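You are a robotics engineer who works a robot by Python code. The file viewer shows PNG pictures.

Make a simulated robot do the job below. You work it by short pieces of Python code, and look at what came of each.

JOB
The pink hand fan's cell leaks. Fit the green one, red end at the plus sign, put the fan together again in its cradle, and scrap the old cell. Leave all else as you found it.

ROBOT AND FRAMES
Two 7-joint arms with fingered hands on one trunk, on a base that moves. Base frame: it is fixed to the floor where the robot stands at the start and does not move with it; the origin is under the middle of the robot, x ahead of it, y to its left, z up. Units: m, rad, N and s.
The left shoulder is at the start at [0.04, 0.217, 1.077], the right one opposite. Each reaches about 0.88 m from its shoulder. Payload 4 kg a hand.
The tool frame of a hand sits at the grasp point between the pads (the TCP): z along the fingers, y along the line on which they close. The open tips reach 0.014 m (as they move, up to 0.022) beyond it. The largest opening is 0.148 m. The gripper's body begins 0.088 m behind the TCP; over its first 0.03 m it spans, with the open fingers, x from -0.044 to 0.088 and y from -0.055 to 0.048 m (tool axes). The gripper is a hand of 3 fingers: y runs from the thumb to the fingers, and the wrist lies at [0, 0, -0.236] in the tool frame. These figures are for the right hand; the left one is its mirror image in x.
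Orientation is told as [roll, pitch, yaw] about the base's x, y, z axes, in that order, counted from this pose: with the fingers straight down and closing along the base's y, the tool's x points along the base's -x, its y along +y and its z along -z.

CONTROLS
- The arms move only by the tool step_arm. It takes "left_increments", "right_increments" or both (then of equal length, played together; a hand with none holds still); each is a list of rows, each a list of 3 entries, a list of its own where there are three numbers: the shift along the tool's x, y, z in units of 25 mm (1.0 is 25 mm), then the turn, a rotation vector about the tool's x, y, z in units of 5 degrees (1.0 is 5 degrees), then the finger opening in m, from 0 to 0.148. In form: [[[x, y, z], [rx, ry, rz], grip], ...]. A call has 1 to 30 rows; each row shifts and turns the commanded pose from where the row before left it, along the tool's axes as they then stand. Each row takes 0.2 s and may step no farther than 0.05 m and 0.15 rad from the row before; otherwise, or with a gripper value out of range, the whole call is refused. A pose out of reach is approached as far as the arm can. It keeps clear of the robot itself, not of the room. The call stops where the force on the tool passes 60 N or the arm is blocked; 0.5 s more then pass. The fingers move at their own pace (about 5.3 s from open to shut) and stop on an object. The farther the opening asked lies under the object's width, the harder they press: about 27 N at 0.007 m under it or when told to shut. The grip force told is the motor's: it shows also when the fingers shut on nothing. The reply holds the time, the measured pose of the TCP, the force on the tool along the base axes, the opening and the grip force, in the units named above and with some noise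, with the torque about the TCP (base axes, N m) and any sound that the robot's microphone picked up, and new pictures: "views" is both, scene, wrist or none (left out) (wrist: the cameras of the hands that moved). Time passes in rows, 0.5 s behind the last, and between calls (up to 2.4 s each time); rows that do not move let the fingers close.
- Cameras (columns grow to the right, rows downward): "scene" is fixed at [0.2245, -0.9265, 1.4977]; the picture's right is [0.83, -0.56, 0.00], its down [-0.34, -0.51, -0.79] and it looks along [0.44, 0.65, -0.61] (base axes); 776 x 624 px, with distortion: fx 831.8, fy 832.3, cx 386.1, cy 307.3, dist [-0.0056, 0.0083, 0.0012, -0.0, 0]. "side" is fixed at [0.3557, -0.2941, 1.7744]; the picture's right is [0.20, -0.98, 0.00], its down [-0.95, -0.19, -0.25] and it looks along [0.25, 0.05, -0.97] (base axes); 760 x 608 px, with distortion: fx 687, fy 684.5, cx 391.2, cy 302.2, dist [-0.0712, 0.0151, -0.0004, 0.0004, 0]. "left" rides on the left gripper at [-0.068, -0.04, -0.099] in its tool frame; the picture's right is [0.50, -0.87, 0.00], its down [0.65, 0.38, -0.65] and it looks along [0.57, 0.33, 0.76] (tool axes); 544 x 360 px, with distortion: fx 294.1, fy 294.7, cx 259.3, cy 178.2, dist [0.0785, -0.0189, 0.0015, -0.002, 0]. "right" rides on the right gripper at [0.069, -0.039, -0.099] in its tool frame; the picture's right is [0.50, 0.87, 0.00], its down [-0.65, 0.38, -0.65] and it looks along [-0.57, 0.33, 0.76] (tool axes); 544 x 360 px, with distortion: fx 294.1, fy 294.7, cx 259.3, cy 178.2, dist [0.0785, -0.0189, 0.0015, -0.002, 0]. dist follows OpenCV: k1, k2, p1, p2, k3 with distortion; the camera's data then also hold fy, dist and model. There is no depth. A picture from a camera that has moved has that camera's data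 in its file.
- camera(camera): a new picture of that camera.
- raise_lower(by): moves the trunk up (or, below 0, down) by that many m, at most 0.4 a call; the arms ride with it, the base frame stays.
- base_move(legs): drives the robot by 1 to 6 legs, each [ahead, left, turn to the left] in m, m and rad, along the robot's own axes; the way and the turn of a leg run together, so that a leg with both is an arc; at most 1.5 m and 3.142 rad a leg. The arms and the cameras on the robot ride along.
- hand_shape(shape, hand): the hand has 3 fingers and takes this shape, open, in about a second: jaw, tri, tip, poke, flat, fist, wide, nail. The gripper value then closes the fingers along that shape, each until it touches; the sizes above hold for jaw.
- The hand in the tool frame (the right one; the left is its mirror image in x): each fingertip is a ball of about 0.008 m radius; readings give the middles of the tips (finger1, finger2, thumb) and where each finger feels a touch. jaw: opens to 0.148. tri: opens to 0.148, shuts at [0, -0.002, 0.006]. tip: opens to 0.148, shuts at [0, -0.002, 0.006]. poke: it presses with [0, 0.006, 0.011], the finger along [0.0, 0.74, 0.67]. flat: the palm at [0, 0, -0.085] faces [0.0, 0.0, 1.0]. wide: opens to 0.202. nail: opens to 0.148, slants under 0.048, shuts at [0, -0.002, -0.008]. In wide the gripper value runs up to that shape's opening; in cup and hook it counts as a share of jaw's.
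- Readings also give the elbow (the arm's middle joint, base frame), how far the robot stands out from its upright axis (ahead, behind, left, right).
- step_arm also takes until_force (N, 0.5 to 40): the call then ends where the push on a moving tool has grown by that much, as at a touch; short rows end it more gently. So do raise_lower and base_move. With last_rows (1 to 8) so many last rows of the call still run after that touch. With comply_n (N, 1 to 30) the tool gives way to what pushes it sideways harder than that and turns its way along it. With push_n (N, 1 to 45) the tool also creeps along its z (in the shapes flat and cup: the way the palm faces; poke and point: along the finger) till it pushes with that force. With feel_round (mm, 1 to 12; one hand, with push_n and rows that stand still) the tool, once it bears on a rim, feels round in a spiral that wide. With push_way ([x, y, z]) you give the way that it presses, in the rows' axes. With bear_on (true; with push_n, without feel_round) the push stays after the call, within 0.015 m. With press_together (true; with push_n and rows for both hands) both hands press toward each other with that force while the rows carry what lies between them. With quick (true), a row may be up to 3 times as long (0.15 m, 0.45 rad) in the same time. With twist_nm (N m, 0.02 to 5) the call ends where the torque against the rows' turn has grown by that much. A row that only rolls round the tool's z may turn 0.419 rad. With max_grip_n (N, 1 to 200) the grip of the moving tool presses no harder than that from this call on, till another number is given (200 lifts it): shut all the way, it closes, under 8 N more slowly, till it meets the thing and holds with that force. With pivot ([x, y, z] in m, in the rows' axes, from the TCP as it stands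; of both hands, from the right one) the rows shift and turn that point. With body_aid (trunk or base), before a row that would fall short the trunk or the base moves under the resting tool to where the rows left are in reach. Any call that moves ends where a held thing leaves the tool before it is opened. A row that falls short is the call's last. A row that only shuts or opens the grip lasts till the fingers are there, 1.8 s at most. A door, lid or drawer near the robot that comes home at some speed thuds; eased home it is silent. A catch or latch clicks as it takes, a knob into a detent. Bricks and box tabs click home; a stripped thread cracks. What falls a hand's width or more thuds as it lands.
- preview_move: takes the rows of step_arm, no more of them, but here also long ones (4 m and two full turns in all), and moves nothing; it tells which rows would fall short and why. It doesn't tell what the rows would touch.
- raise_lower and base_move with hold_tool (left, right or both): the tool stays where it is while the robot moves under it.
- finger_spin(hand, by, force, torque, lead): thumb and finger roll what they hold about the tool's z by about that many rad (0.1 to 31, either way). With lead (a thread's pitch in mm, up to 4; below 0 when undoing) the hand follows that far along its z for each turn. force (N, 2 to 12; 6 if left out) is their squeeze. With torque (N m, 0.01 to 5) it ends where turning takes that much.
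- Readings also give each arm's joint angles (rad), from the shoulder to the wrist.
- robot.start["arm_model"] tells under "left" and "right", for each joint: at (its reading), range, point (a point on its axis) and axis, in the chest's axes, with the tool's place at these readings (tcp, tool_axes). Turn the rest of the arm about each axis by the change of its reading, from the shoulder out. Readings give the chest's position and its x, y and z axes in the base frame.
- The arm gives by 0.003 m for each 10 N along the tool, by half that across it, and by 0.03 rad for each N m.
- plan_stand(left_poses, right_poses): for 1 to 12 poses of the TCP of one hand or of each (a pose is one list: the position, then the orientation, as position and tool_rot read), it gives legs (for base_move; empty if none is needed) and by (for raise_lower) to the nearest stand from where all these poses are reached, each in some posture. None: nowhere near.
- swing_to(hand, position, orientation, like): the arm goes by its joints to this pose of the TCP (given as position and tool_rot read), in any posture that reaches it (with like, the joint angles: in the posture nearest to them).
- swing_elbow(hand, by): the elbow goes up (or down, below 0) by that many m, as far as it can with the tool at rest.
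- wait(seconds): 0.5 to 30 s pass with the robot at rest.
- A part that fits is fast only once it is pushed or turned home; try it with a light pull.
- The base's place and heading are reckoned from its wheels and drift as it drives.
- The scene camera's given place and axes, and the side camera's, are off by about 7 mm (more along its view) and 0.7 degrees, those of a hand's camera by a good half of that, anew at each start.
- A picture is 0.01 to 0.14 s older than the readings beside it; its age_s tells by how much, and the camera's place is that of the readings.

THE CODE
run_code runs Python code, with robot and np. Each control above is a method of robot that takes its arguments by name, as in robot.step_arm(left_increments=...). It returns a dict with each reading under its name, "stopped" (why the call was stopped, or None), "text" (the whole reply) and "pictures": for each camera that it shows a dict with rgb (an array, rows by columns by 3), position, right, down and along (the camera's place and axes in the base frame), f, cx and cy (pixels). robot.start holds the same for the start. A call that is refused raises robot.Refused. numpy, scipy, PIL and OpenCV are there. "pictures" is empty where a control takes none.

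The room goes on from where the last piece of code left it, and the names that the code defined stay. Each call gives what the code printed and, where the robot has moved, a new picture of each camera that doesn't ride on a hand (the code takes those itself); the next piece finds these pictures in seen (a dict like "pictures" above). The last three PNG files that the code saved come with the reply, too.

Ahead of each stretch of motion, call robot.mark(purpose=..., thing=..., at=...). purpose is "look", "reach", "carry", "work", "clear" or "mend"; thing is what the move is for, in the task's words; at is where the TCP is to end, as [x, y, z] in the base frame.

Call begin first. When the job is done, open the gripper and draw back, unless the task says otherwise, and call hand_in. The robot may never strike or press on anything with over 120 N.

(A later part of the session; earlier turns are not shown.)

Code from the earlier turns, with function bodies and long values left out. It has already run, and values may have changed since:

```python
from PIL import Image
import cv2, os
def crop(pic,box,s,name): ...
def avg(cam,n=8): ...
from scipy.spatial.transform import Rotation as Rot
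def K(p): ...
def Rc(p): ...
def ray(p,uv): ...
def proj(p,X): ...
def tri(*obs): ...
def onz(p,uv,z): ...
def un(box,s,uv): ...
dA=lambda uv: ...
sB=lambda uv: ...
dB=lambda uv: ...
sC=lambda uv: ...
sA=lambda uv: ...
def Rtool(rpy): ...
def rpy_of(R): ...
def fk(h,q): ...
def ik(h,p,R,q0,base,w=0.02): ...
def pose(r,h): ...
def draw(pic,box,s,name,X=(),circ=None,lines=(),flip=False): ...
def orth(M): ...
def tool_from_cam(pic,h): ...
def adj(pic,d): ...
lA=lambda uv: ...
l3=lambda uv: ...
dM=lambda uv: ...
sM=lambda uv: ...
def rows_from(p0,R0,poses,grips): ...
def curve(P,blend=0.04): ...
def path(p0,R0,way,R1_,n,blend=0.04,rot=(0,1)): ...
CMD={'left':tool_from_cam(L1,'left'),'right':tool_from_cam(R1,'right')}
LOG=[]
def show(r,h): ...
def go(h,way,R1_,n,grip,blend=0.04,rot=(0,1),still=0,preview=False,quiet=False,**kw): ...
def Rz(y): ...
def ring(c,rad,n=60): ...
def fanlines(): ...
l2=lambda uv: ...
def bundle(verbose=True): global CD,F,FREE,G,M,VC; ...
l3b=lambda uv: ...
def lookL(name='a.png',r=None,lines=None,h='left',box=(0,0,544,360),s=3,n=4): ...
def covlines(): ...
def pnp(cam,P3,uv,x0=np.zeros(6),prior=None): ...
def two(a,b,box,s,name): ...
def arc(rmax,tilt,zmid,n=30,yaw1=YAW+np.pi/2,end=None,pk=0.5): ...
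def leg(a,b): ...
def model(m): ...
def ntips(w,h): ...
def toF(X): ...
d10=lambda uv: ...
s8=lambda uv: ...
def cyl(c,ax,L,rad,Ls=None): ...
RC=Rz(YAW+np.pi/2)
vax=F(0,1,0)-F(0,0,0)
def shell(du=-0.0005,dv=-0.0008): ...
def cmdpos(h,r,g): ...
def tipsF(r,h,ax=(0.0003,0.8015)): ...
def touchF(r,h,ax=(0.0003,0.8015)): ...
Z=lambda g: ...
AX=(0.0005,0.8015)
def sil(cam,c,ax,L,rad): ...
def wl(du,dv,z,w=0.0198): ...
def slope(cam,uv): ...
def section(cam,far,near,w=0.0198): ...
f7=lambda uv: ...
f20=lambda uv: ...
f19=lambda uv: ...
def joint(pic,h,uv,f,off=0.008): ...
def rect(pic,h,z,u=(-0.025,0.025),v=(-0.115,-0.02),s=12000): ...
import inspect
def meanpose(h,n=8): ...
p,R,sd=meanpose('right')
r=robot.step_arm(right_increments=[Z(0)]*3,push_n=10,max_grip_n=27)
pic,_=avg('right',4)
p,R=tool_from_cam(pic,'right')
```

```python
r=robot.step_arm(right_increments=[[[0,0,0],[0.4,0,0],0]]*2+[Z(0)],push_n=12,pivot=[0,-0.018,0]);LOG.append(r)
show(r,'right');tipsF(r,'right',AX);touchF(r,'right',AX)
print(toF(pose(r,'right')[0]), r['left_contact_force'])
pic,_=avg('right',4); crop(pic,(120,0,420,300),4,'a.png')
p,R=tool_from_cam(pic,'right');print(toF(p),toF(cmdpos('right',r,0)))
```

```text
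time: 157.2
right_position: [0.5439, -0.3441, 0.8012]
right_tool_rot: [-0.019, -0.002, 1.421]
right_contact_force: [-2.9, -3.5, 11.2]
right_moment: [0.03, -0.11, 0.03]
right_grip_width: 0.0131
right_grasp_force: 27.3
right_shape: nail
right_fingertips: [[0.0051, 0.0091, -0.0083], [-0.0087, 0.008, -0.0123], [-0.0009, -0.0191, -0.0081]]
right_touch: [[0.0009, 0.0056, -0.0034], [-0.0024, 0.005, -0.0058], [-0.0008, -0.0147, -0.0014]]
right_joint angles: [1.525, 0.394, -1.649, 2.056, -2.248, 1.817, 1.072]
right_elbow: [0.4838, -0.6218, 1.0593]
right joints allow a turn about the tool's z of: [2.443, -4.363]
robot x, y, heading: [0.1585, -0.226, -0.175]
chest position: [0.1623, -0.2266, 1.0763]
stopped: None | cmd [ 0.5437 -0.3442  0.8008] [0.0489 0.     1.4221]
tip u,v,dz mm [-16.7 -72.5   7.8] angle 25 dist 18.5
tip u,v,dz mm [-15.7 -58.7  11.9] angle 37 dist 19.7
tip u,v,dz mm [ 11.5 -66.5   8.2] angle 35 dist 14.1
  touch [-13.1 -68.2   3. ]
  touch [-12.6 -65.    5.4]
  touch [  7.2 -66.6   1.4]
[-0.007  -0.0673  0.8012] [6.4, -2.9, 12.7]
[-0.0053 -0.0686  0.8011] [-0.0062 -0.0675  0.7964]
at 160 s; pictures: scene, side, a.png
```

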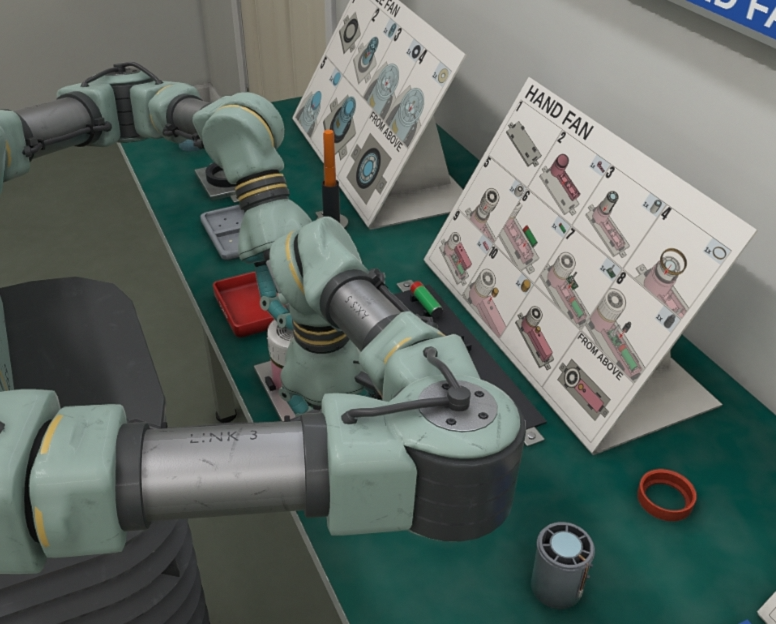

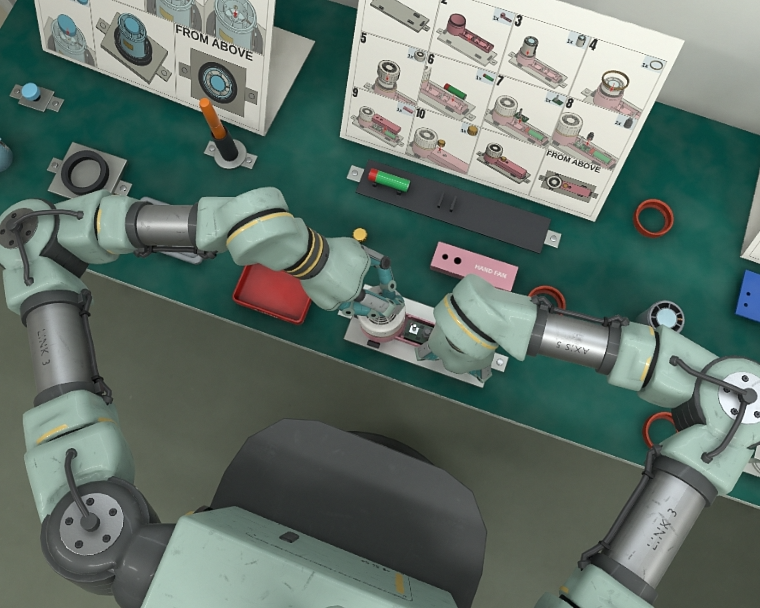

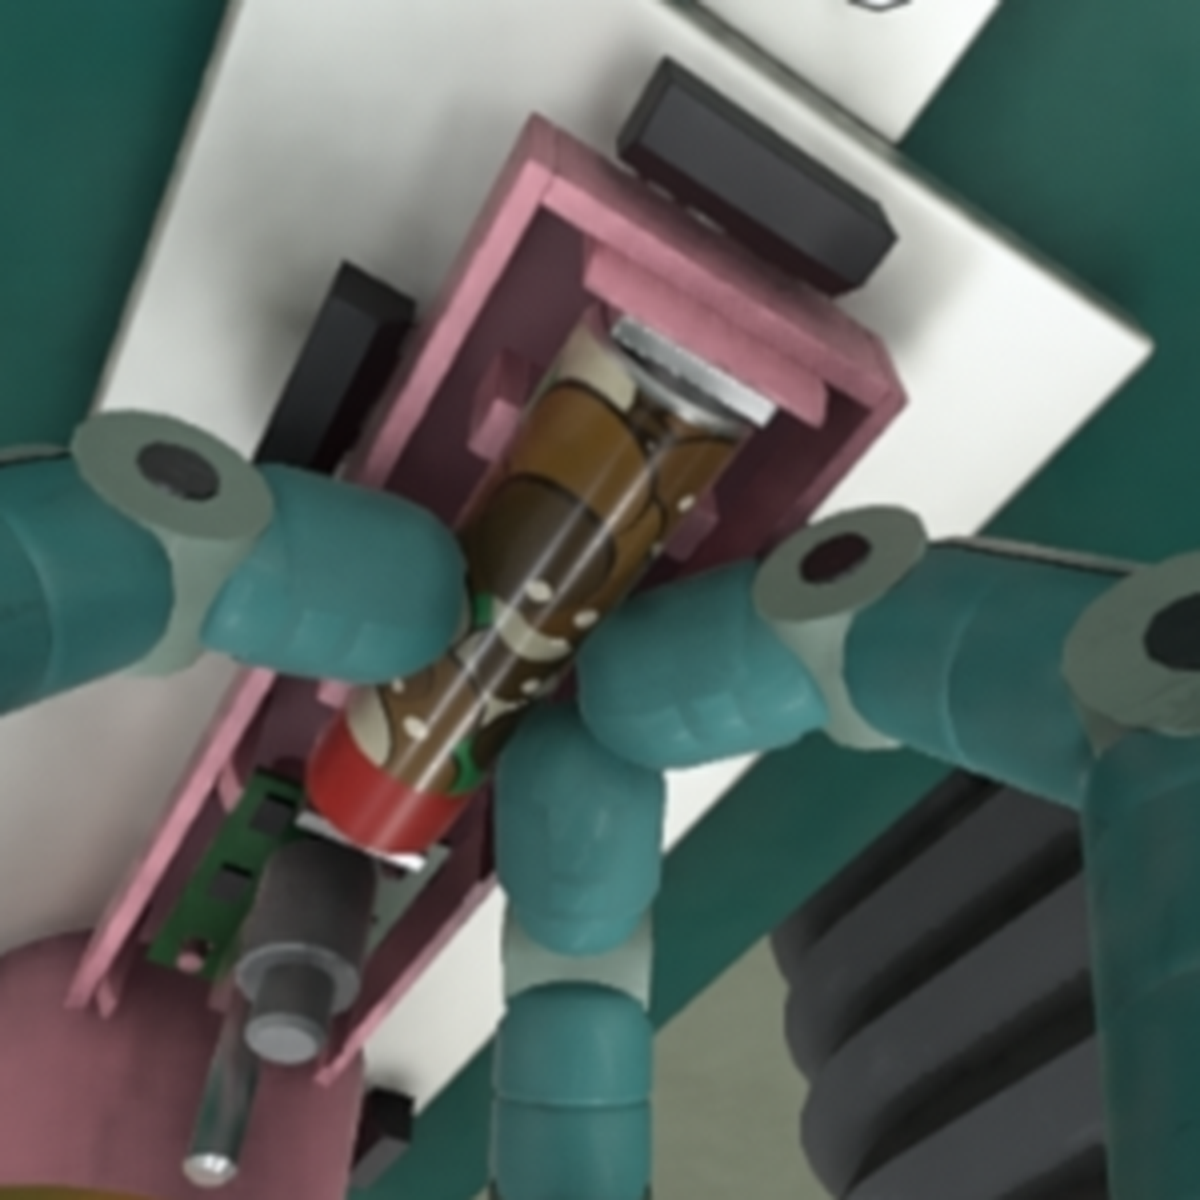

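```python
show(r,'left')
def wrow(h,r,d,g,rv=(0,0,0)):
    R=pose(r,h)[1]
    return [list(map(float,R.T@np.array(d)/0.025)),list(map(float,R.T@np.array(rv)/np.radians(5))),float(g)]
robot.mark(purpose='work',thing='old cell',at=list(map(float,F(-0.006,-0.0675,0.8165))))
Lr=[wrow('left',r,(0,0,-0.003),0),wrow('left',r,(0,0,-0.002),0),Z(0),Z(0)]
Rr=[wrow('right',r,(0,0,d),0) for d in (0.001,0.006,0.008,0.005)]
r=robot.step_arm(left_increments=Lr,right_increments=Rr);LOG.append(r)
print(r['text']);tipsF(r,'right',AX);touchF(r,'right',AX)
print(toF(pose(r,'right')[0]), r['left_contact_force'])
pic,_=avg('right',4); crop(pic,(120,0,420,300),4,'a.png')
```

```text
time: 157.2
left_position: [0.5767, -0.2397, 0.8718]
left_tool_rot: [-0.054, 0.697, 1.39]
left_contact_force: [6.4, -2.9, 12.7]
left_moment: [-0.02, -0.05, 0.03]
left_grip_width: 0.0076
left_grasp_force: 22.3
left_shape: jaw
left_fingertips: [[0.0083, 0.0066, -0.005], [0.01, -0.0053, 0.0017], [0.0003, -0.0026, -0.0025]]
left_touch: [-, -, [0.0005, -0.0013, 0.0026]]
left_joint angles: [1.246, 0.829, -1.225, 2.185, -1.916, 1.283, 0.941]
left_elbow: [0.5326, 0.1808, 1.0046]
robot x, y, heading: [0.1585, -0.226, -0.175]
chest position: [0.1623, -0.2266, 1.0763]
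stopped: None | cmd [ 0.5698 -0.2351  0.8721] [-0.013  0.676  1.419]
time: 162.9
left_position: [0.5763, -0.2388, 0.8727]
left_tool_rot: [-0.056, 0.702, 1.389]
left_contact_force: [0.7, 0.2, 3.3]
left_moment: [0.0, 0.04, 0.0]
left_grip_width: 0.0057
left_grasp_force: 22.1
left_shape: jaw
left_fingertips: [[0.0077, 0.0079, -0.0059], [0.01, -0.0052, 0.0021], [0.0003, -0.0007, -0.0028]]
left_joint angles: [1.244, 0.831, -1.223, 2.189, -1.916, 1.281, 0.942]
left_elbow: [0.531, 0.1847, 1.0031]
right_position: [0.5448, -0.3439, 0.8166]
right_tool_rot: [-0.016, -0.002, 1.422]
right_contact_force: [-0.2, 0.1, 0.1]
right_moment: [-0.03, 0.01, 0.03]
right_grip_width: 0.0
right_grasp_force: 26.8
right_shape: nail
right_fingertips: [[0.0032, 0.0027, -0.0076], [-0.0065, 0.0016, -0.0074], [-0.0008, -0.0063, -0.0072]]
right_joint angles: [1.555, 0.393, -1.628, 2.063, -2.215, 1.841, 1.066]
right_elbow: [0.4859, -0.6181, 1.0711]
left joints allow a turn about the tool's z of: [4.014, -2.793]
right joints allow a turn about the tool's z of: [2.443, -4.189]
trunk travel left (down, up): [-0.247, 0.259]
robot x, y, heading: [0.1584, -0.2259, -0.175]
stands out: [0.468, 0.276, 0.541, 0.386]
chest position: [0.1645, -0.2266, 1.0762]
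chest axes: [[0.9849, -0.1729, -0.0043], [0.1729, 0.9849, -0.0009], [0.0044, 0.0001, 1.0]]
stopped in row 4 (right hand): the held thing left the tool; the commanded pose is now the measured one
tip u,v,dz mm [ -9.4 -70.2  22.6] angle 67 dist 24.5
tip u,v,dz mm [ -8.3 -60.5  22.5] angle 70 dist 24.0
tip u,v,dz mm [ -0.4 -66.2  22.4] angle 89 dist 22.4
[-0.0061 -0.067   0.8166] [0.7, 0.2, 3.3]
at 163 s; pictures: scene, side, a.png
```

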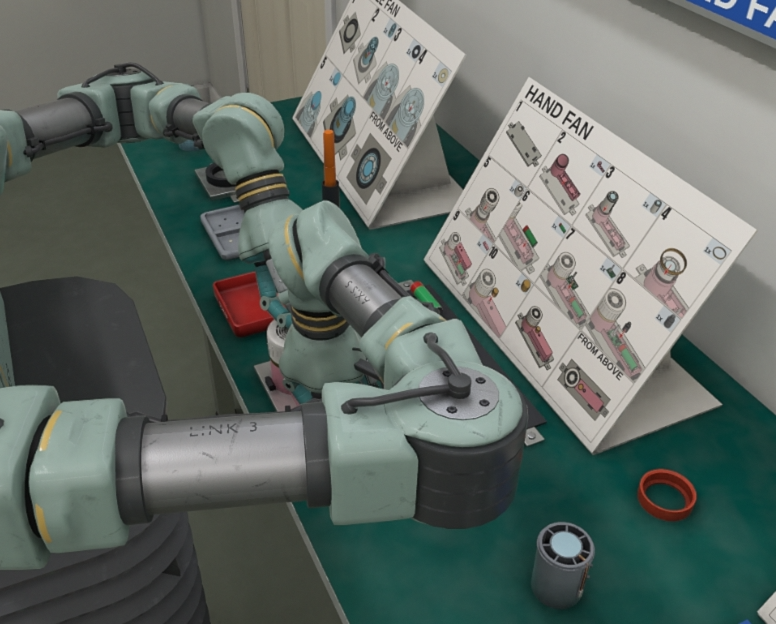

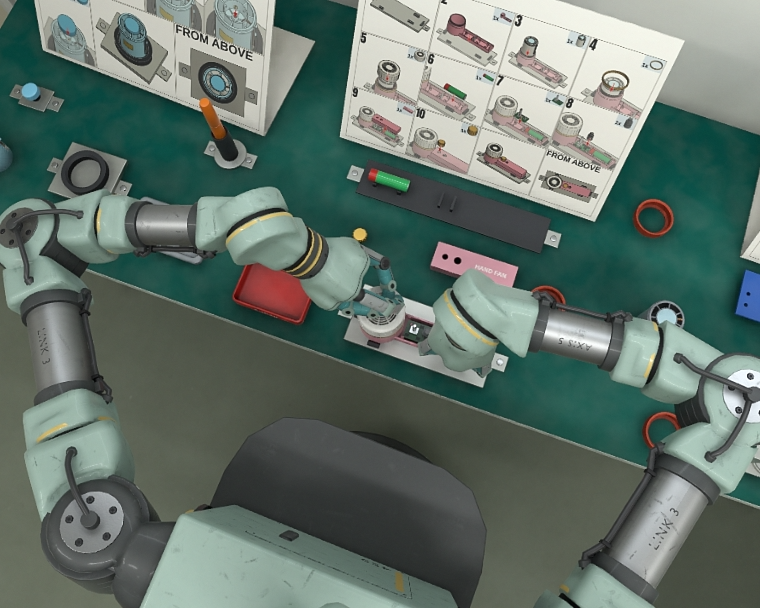

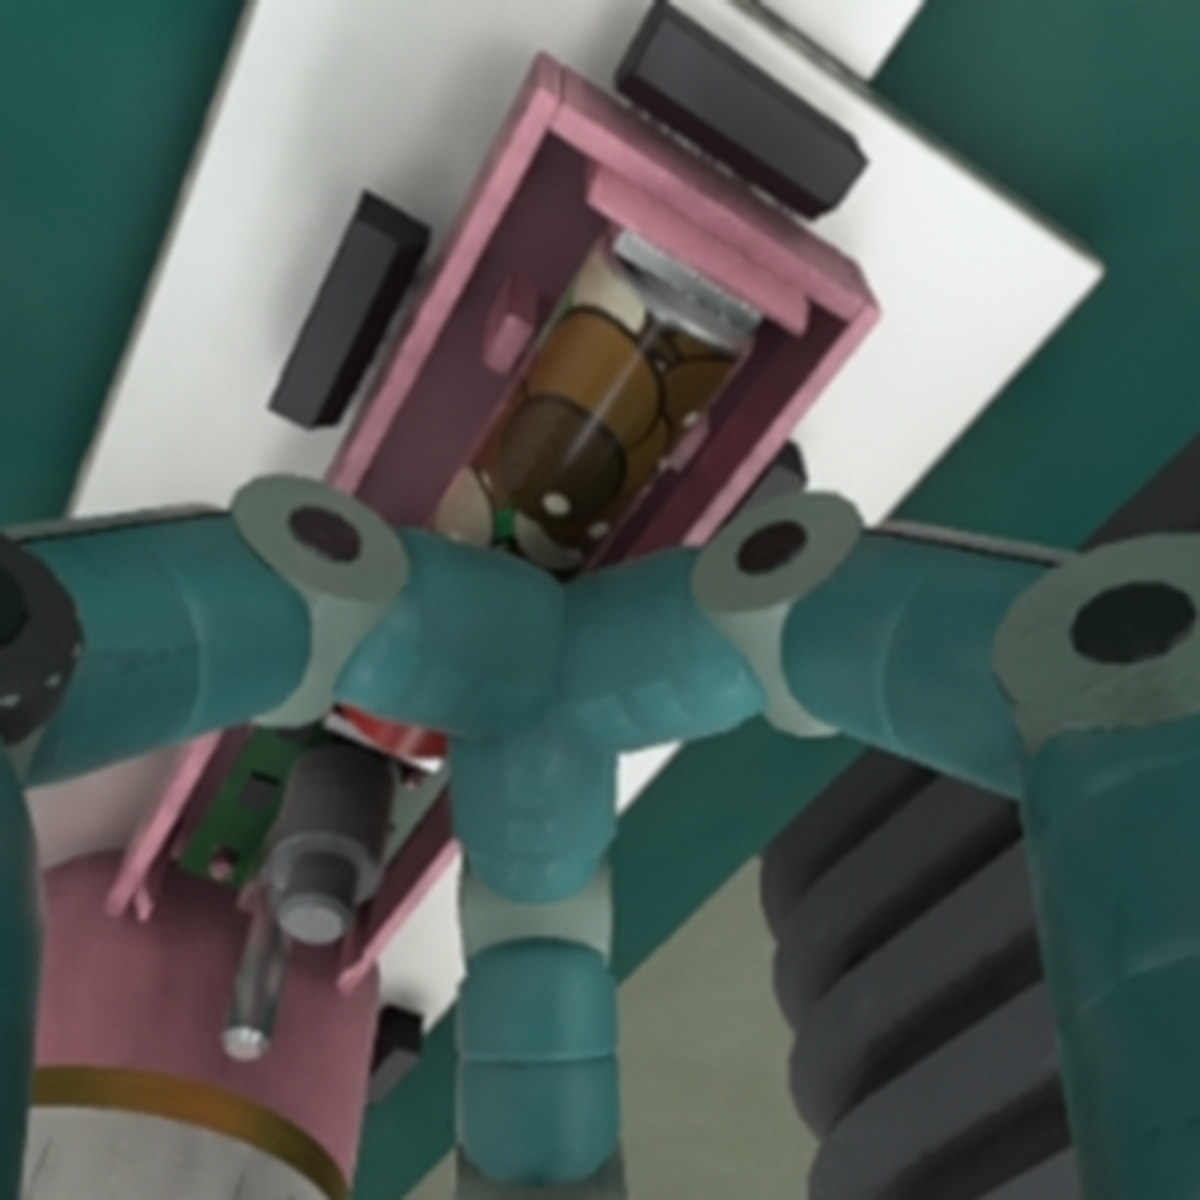

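```python
CMD['right']=pose(r,'right');CMD['left']=pose(r,'left')
pic,_=avg('right',16);RA=pic
im=pic['rgb'].astype(float)/255
im=np.clip(im**0.55*1.15,0,1)
crop((im*255).astype(np.uint8),(200,0,360,150),9,'a.png')
S,_=avg('scene',16); crop(S,(450,110,660,290),7,'b.png')
D,_=avg('side',16); crop(D,(340,0,640,260),5,'c.png')
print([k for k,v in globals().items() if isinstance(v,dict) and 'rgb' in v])
```

```text
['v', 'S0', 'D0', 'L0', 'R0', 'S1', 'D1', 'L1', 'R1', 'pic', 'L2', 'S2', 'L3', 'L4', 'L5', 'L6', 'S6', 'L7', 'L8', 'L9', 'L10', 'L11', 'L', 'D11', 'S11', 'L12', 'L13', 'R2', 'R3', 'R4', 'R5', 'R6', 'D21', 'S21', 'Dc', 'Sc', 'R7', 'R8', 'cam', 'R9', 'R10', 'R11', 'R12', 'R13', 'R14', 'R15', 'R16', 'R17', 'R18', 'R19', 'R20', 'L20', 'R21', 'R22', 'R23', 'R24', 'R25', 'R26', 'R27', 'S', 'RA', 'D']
at 163 s; pictures: a.png, b.png, c.png
```

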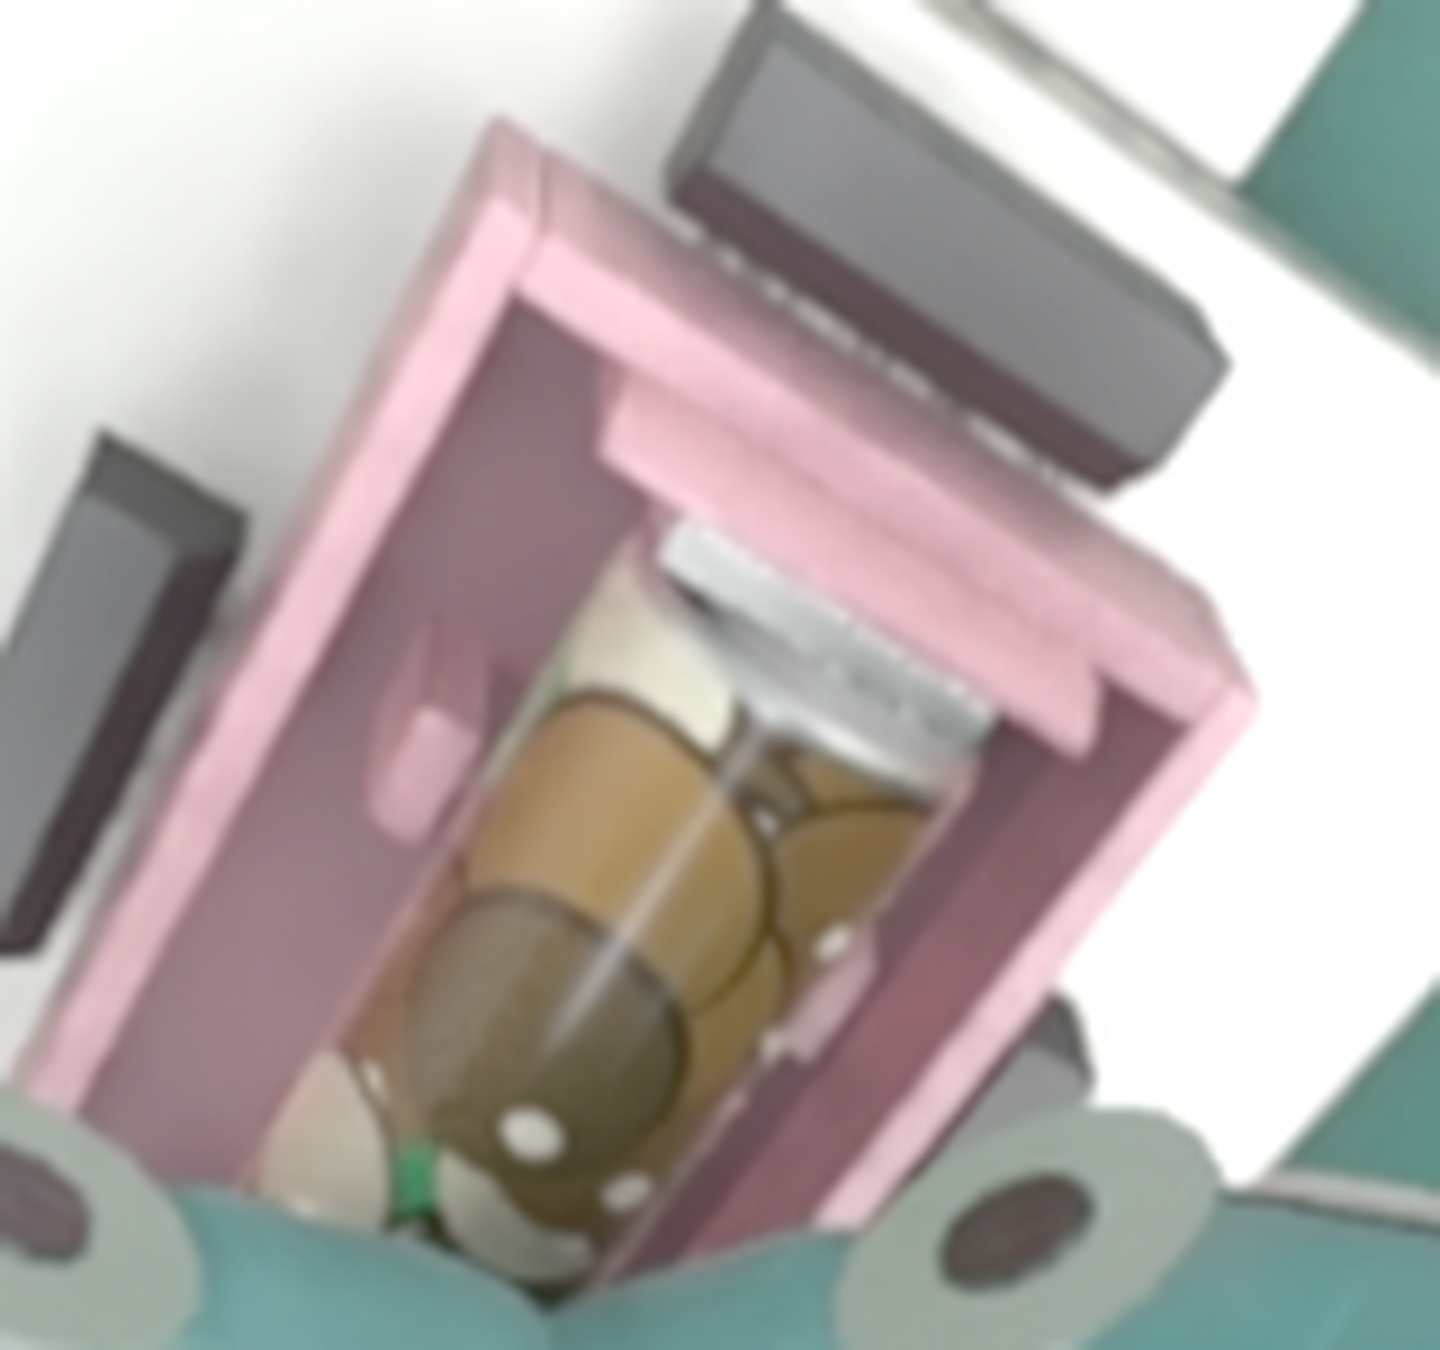

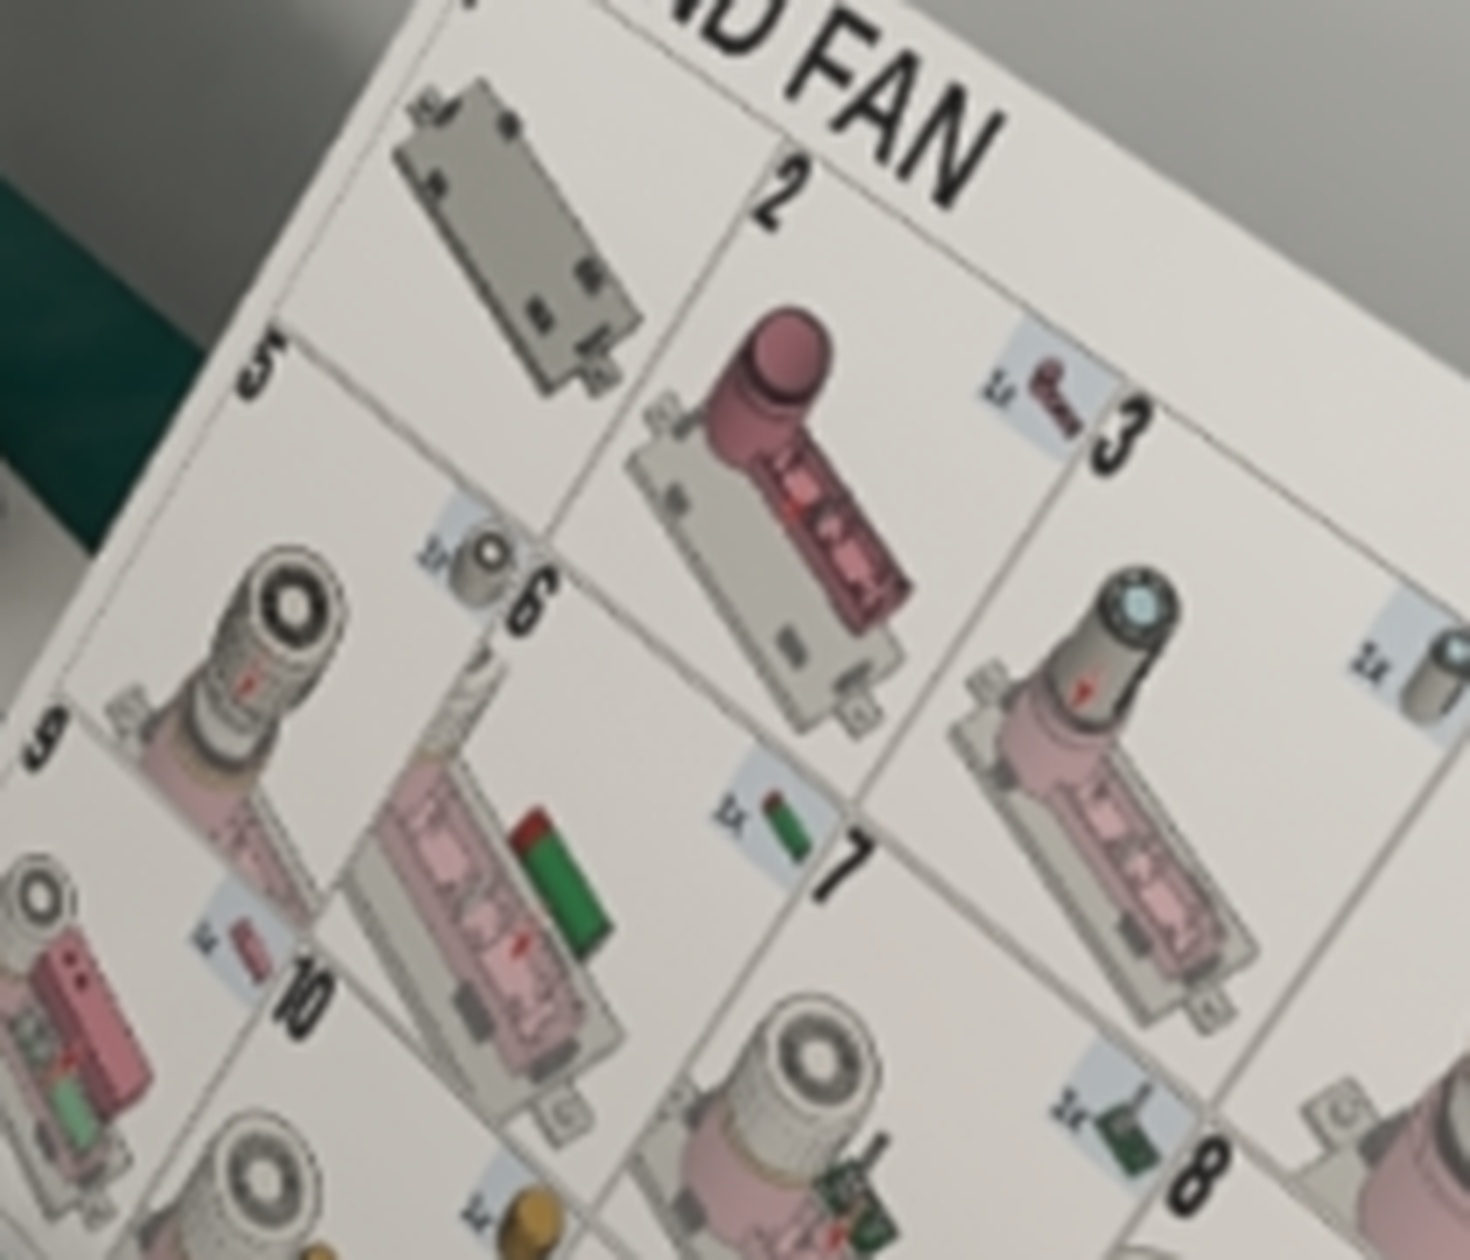

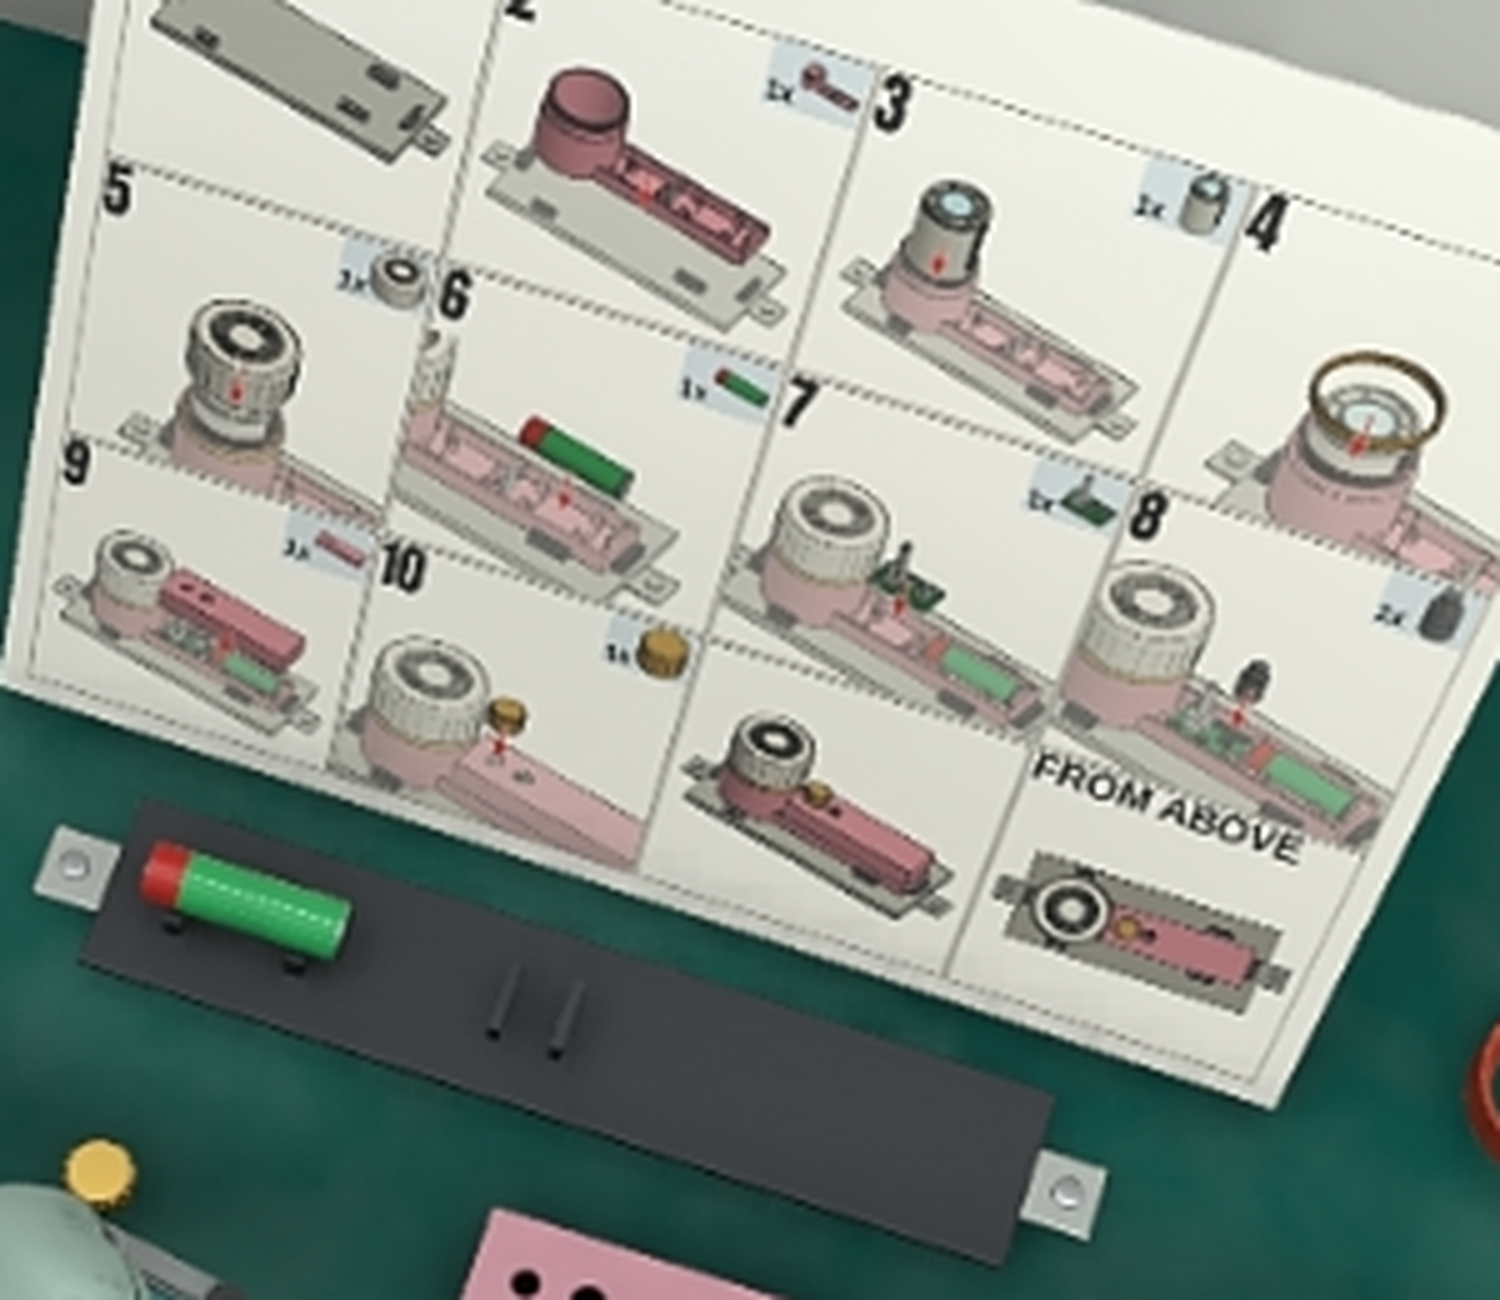

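```python
A=adj(RA,CD['right']);box=(200,0,360,150)
for nm,uv,z in [('cell end top',(790,730),0.8105),('plate top L',(680,540),0.806),('plate top R',(985,735),0.806),('post far',(425,775),0.801),('post near',(830,1010),0.801),('wall corner far',(500,205),0.801),('wall corner near',(1250,700),0.801),('backing L',(608,455),0.803),('backing R',(1085,752),0.803),('rib foot',(490,650),0.788)]:
    print(nm,np.round(1000*toF(onz(A,un(box,9,uv),z))[:2],1))
p,R=tool_from_cam(RA,'right');print(toF(p),toF(pose(r,'right')[0]),toF(cmdpos('right',r,0)))
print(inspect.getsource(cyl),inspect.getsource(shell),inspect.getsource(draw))
t=p+np.array(r['right_fingertips'])@R.T
draw(A,(160,0,400,240),6,'a.png',t,0.008,shell(0,0)+cyl(F(0,-0.0685,0.8012),vax,0.064,0.009))
```

```text
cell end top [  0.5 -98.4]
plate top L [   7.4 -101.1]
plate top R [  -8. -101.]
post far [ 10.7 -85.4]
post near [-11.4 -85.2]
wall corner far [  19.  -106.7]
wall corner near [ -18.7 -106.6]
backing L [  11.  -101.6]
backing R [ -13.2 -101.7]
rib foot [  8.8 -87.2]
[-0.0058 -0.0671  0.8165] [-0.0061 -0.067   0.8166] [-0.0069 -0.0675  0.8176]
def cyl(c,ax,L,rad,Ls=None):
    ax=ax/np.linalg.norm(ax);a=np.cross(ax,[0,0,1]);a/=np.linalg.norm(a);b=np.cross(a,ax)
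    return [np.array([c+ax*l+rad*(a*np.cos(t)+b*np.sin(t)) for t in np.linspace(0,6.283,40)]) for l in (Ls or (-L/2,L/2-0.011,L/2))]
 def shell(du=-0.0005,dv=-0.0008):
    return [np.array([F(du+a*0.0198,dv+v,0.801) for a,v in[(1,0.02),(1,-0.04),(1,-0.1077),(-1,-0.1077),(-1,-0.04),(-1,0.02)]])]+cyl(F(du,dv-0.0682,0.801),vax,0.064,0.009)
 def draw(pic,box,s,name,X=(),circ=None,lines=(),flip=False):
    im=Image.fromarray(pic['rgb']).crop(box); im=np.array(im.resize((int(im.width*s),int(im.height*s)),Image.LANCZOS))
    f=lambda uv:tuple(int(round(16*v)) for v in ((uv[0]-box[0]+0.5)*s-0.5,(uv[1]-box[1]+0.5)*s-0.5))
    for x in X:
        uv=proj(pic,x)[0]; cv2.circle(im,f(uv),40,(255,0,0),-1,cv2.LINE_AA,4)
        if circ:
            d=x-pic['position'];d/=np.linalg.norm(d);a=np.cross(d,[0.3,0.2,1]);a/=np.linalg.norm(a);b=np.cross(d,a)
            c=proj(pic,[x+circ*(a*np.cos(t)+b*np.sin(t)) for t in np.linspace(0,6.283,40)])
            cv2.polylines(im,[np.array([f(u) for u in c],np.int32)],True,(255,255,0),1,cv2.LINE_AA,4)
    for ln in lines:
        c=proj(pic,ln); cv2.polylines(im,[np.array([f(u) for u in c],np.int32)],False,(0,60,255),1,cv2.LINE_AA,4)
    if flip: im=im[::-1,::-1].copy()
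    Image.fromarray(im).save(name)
at 163 s; pictures: scene, side, a.png
```

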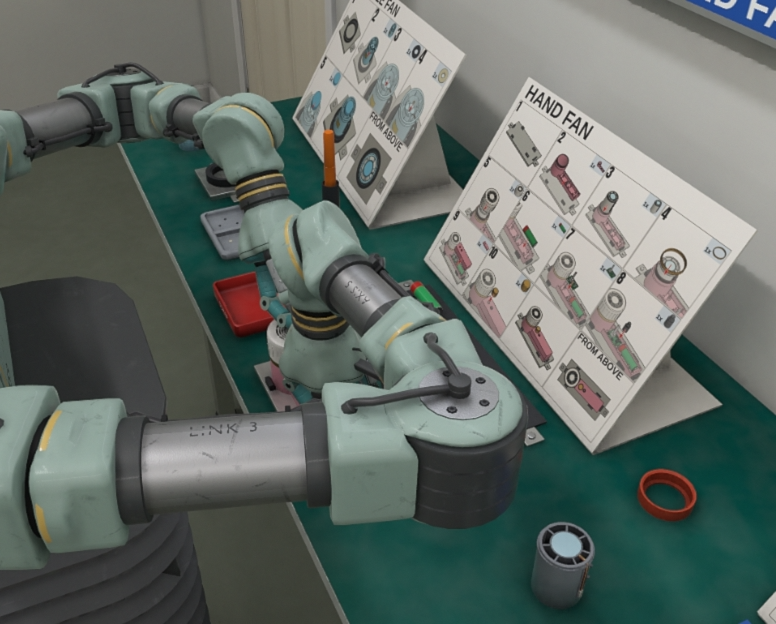

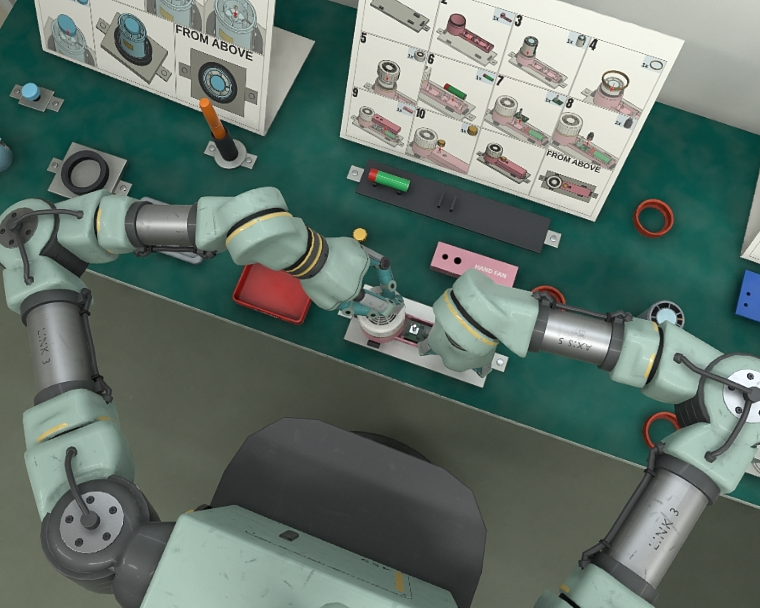

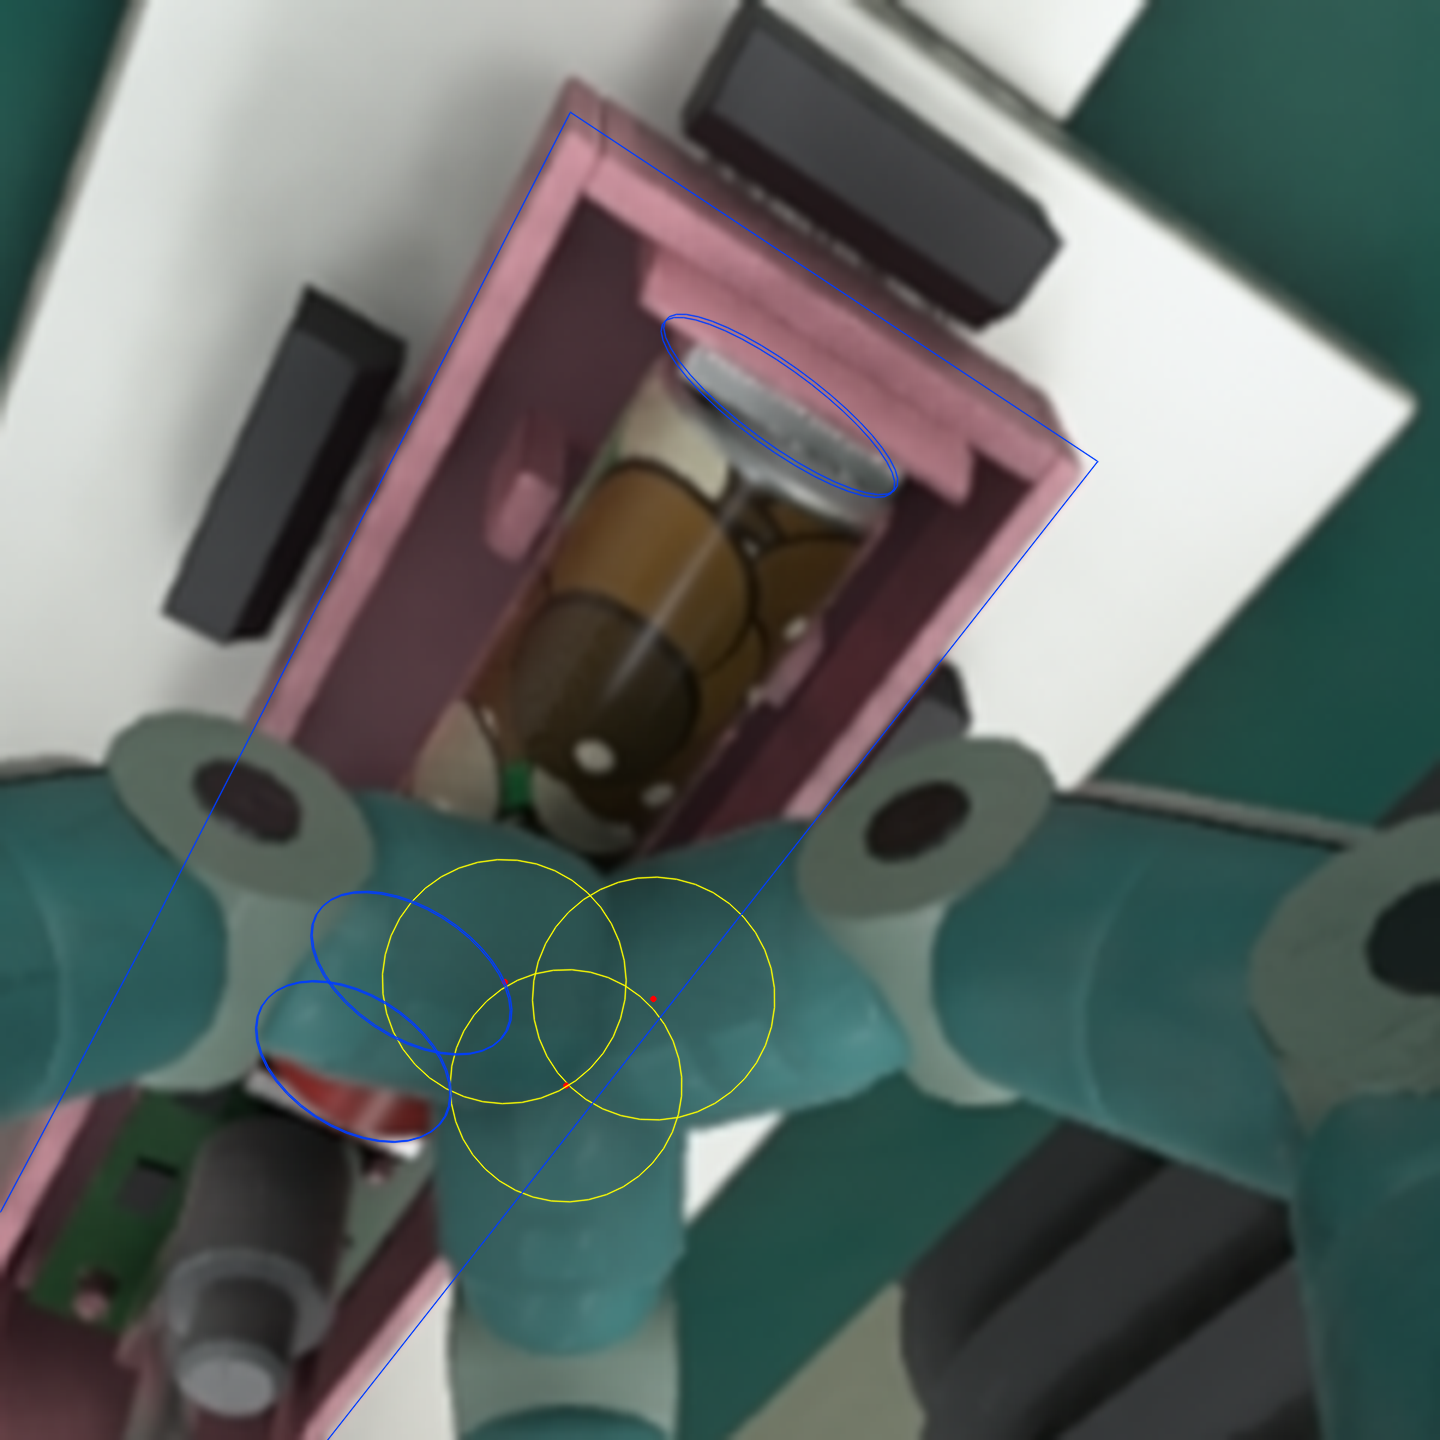

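```python
names=['R%d'%i for i in range(8,28)]+['RA']
tiles=[]
for n in names:
    P=globals()[n];p,R=tool_from_cam(P,'right');print(n,toF(p),rpy_of(R))
    A=adj(P,CD['right']);c=proj(A,F(0,-0.094,0.803))[0]
    if not(50<c[0]<500 and 0<c[1]<330):continue
    b=(int(c[0])-55,int(c[1])-55,int(c[0])+55,int(c[1])+55)
    im=np.clip((P['rgb']/255.)**0.7*255,0,255).astype(np.uint8)
    im=np.array(Image.fromarray(im).crop(b).resize((385,385),Image.LANCZOS));cv2.putText(im,n,(5,25),0,0.8,(255,0,0),2);tiles.append(im)
while len(tiles)%5:tiles.append(tiles[0]*0)
Image.fromarray(np.vstack([np.hstack(tiles[i:i+5]) for i in range(0,len(tiles),5)])).save('a.png')
```

```text
R8 [-0.0059 -0.0682  0.8278] [0.0018 0.0027 1.4236]
R9 [-0.0064 -0.0674  0.8166] [0.0022 0.0026 1.4267]
R10 [-0.0087 -0.0705  0.8159] [0.0008 0.0053 1.4223]
R11 [-0.0041 -0.0686  0.8137] [ 0.0816 -0.0023  1.4184]
R12 [-0.0047 -0.068   0.8133] [ 0.0523 -0.0044  1.4176]
R13 [-0.0047 -0.0681  0.8133] [ 0.0523 -0.0048  1.4177]
R14 [-0.0067 -0.0696  0.8174] [ 0.0572 -0.0027  1.4196]
R15 [-0.0043 -0.0699  0.8174] [ 0.1584 -0.0043  1.4238]
R16 [-0.0049 -0.0696  0.8165] [ 0.1618 -0.0025  1.4241]
R17 [-0.0047 -0.0694  0.8159] [ 0.1656 -0.0007  1.4237]
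R18 [-0.0063 -0.0694  0.8282] [ 0.1655 -0.0014  1.4237]
R19 [-0.0063 -0.0693  0.8282] [ 0.1654 -0.0013  1.4236]
R20 [-0.0055 -0.0686  0.8237] [-0.0004  0.0026  1.4233]
R21 [-0.0059 -0.0686  0.8024] [-0.0003 -0.0004  1.423 ]
R22 [-0.005  -0.0661  0.8011] [-0.0051 -0.0016  1.4261]
R23 [-0.0068 -0.066   0.8164] [-0.0007  0.0008  1.4253]
R24 [-0.0054 -0.0663  0.8131] [ 0.0322 -0.0006  1.4231]
R25 [-0.0073 -0.0691  0.8023] [ 0.0634 -0.001   1.4209]
R26 [-0.0077 -0.0693  0.8074] [ 0.0692 -0.0003  1.4218]
R27 [-0.0055 -0.0673  0.8025] [ 0.044  -0.0012  1.4228]
RA [-0.0058 -0.0671  0.8165] [-0.0167 -0.0002  1.4233]
at 163 s; pictures: a.png
```

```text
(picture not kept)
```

```python
tg=F(-0.0023,-0.0992,0.8125)
robot.mark(purpose='work',thing='old cell',at=list(map(float,F(-0.0023,-0.0992,0.807))))
CMD['right']=((cmdpos('right',r,0)+pose(r,'right')[0]+tool_from_cam(RA,'right')[0])/3,pose(r,'right')[1])
r=go('right',[F(-0.0023,-0.096,0.816),tg],RC,4,0,blend=0.004);tipsF(r,'right',AX);touchF(r,'right',AX)
RB,_=avg('right',4); crop(RB,(120,60,420,360),4,'a.png');print(toF(tool_from_cam(RB,'right')[0]),toF(pose(r,'right')[0]))
r=robot.step_arm(right_increments=[Z(0)]*7,push_n=16);LOG.append(r)
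show(r,'right');tipsF(r,'right',AX);touchF(r,'right',AX)
RD,_=avg('right',4); crop(RD,(120,60,420,360),4,'b.png');print(toF(tool_from_cam(RD,'right')[0]),toF(pose(r,'right')[0]),r['left_contact_force'])
```

```text
time: 164.3
right_position: [0.5426, -0.3768, 0.8118]
right_tool_rot: [-0.005, 0.001, 1.424]
right_contact_force: [0.3, -0.1, 0.2]
right_moment: [-0.03, 0.01, 0.01]
right_grip_width: 0.0017
right_grasp_force: 3.1
right_shape: nail
right_fingertips: [[0.0051, 0.0031, -0.009], [-0.0087, 0.0023, -0.009], [-0.0004, -0.009, -0.0086]]
right_joint angles: [1.553, 0.483, -1.646, 2.082, -2.204, 1.824, 1.004]
right_elbow: [0.4688, -0.6477, 1.0686]
right joints allow a turn about the tool's z of: [2.443, -4.189]
robot x, y, heading: [0.1585, -0.226, -0.175]
chest position: [0.1641, -0.2268, 1.0764]
stopped: None | cmd [ 0.5438 -0.3763  0.8125] [0.     0.     1.4221]
tip u,v,dz mm [  -7.1 -105.    19.3] angle 70 dist 20.5
tip u,v,dz mm [ -6.3 -91.2  19.3] angle 72 dist 20.3
tip u,v,dz mm [  5.  -99.5  18.9] angle 75 dist 19.6
[-0.002  -0.0995  0.8107] [-0.0034 -0.0999  0.8118]
time: 166.3
right_position: [0.5439, -0.3786, 0.8093]
right_tool_rot: [-0.008, -0.001, 1.421]
right_contact_force: [0.1, -2.0, 17.0]
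right_mean force: [-0.3, -1.45, 13.59]
right_moment: [0.04, -0.02, -0.02]
right_grip_width: 0.0001
right_grasp_force: 22.9
right_shape: nail
right_fingertips: [[0.0046, 0.0031, -0.0084], [-0.0073, 0.0026, -0.0094], [-0.0004, -0.0063, -0.0098]]
right_joint angles: [1.545, 0.483, -1.649, 2.079, -2.215, 1.813, 1.005]
right_elbow: [0.4684, -0.6465, 1.066]
right joints allow a turn about the tool's z of: [2.443, -4.189]
robot x, y, heading: [0.1585, -0.226, -0.175]
chest position: [0.1623, -0.2271, 1.0766]
stopped: None | cmd [ 0.5438 -0.3763  0.8125] [0.     0.     1.4221]
tip u,v,dz mm [  -5.5 -106.1   16.2] angle 71 dist 17.1
tip u,v,dz mm [ -5.  -94.2  17.2] angle 74 dist 17.9
tip u,v,dz mm [   3.9 -101.1   17.7] angle 78 dist 18.1
[-0.001  -0.1003  0.8096] [-0.0019 -0.1015  0.8093] [-1.0, 1.6, 3.7]
at 166 s; pictures: scene, side, a.png, b.png
```

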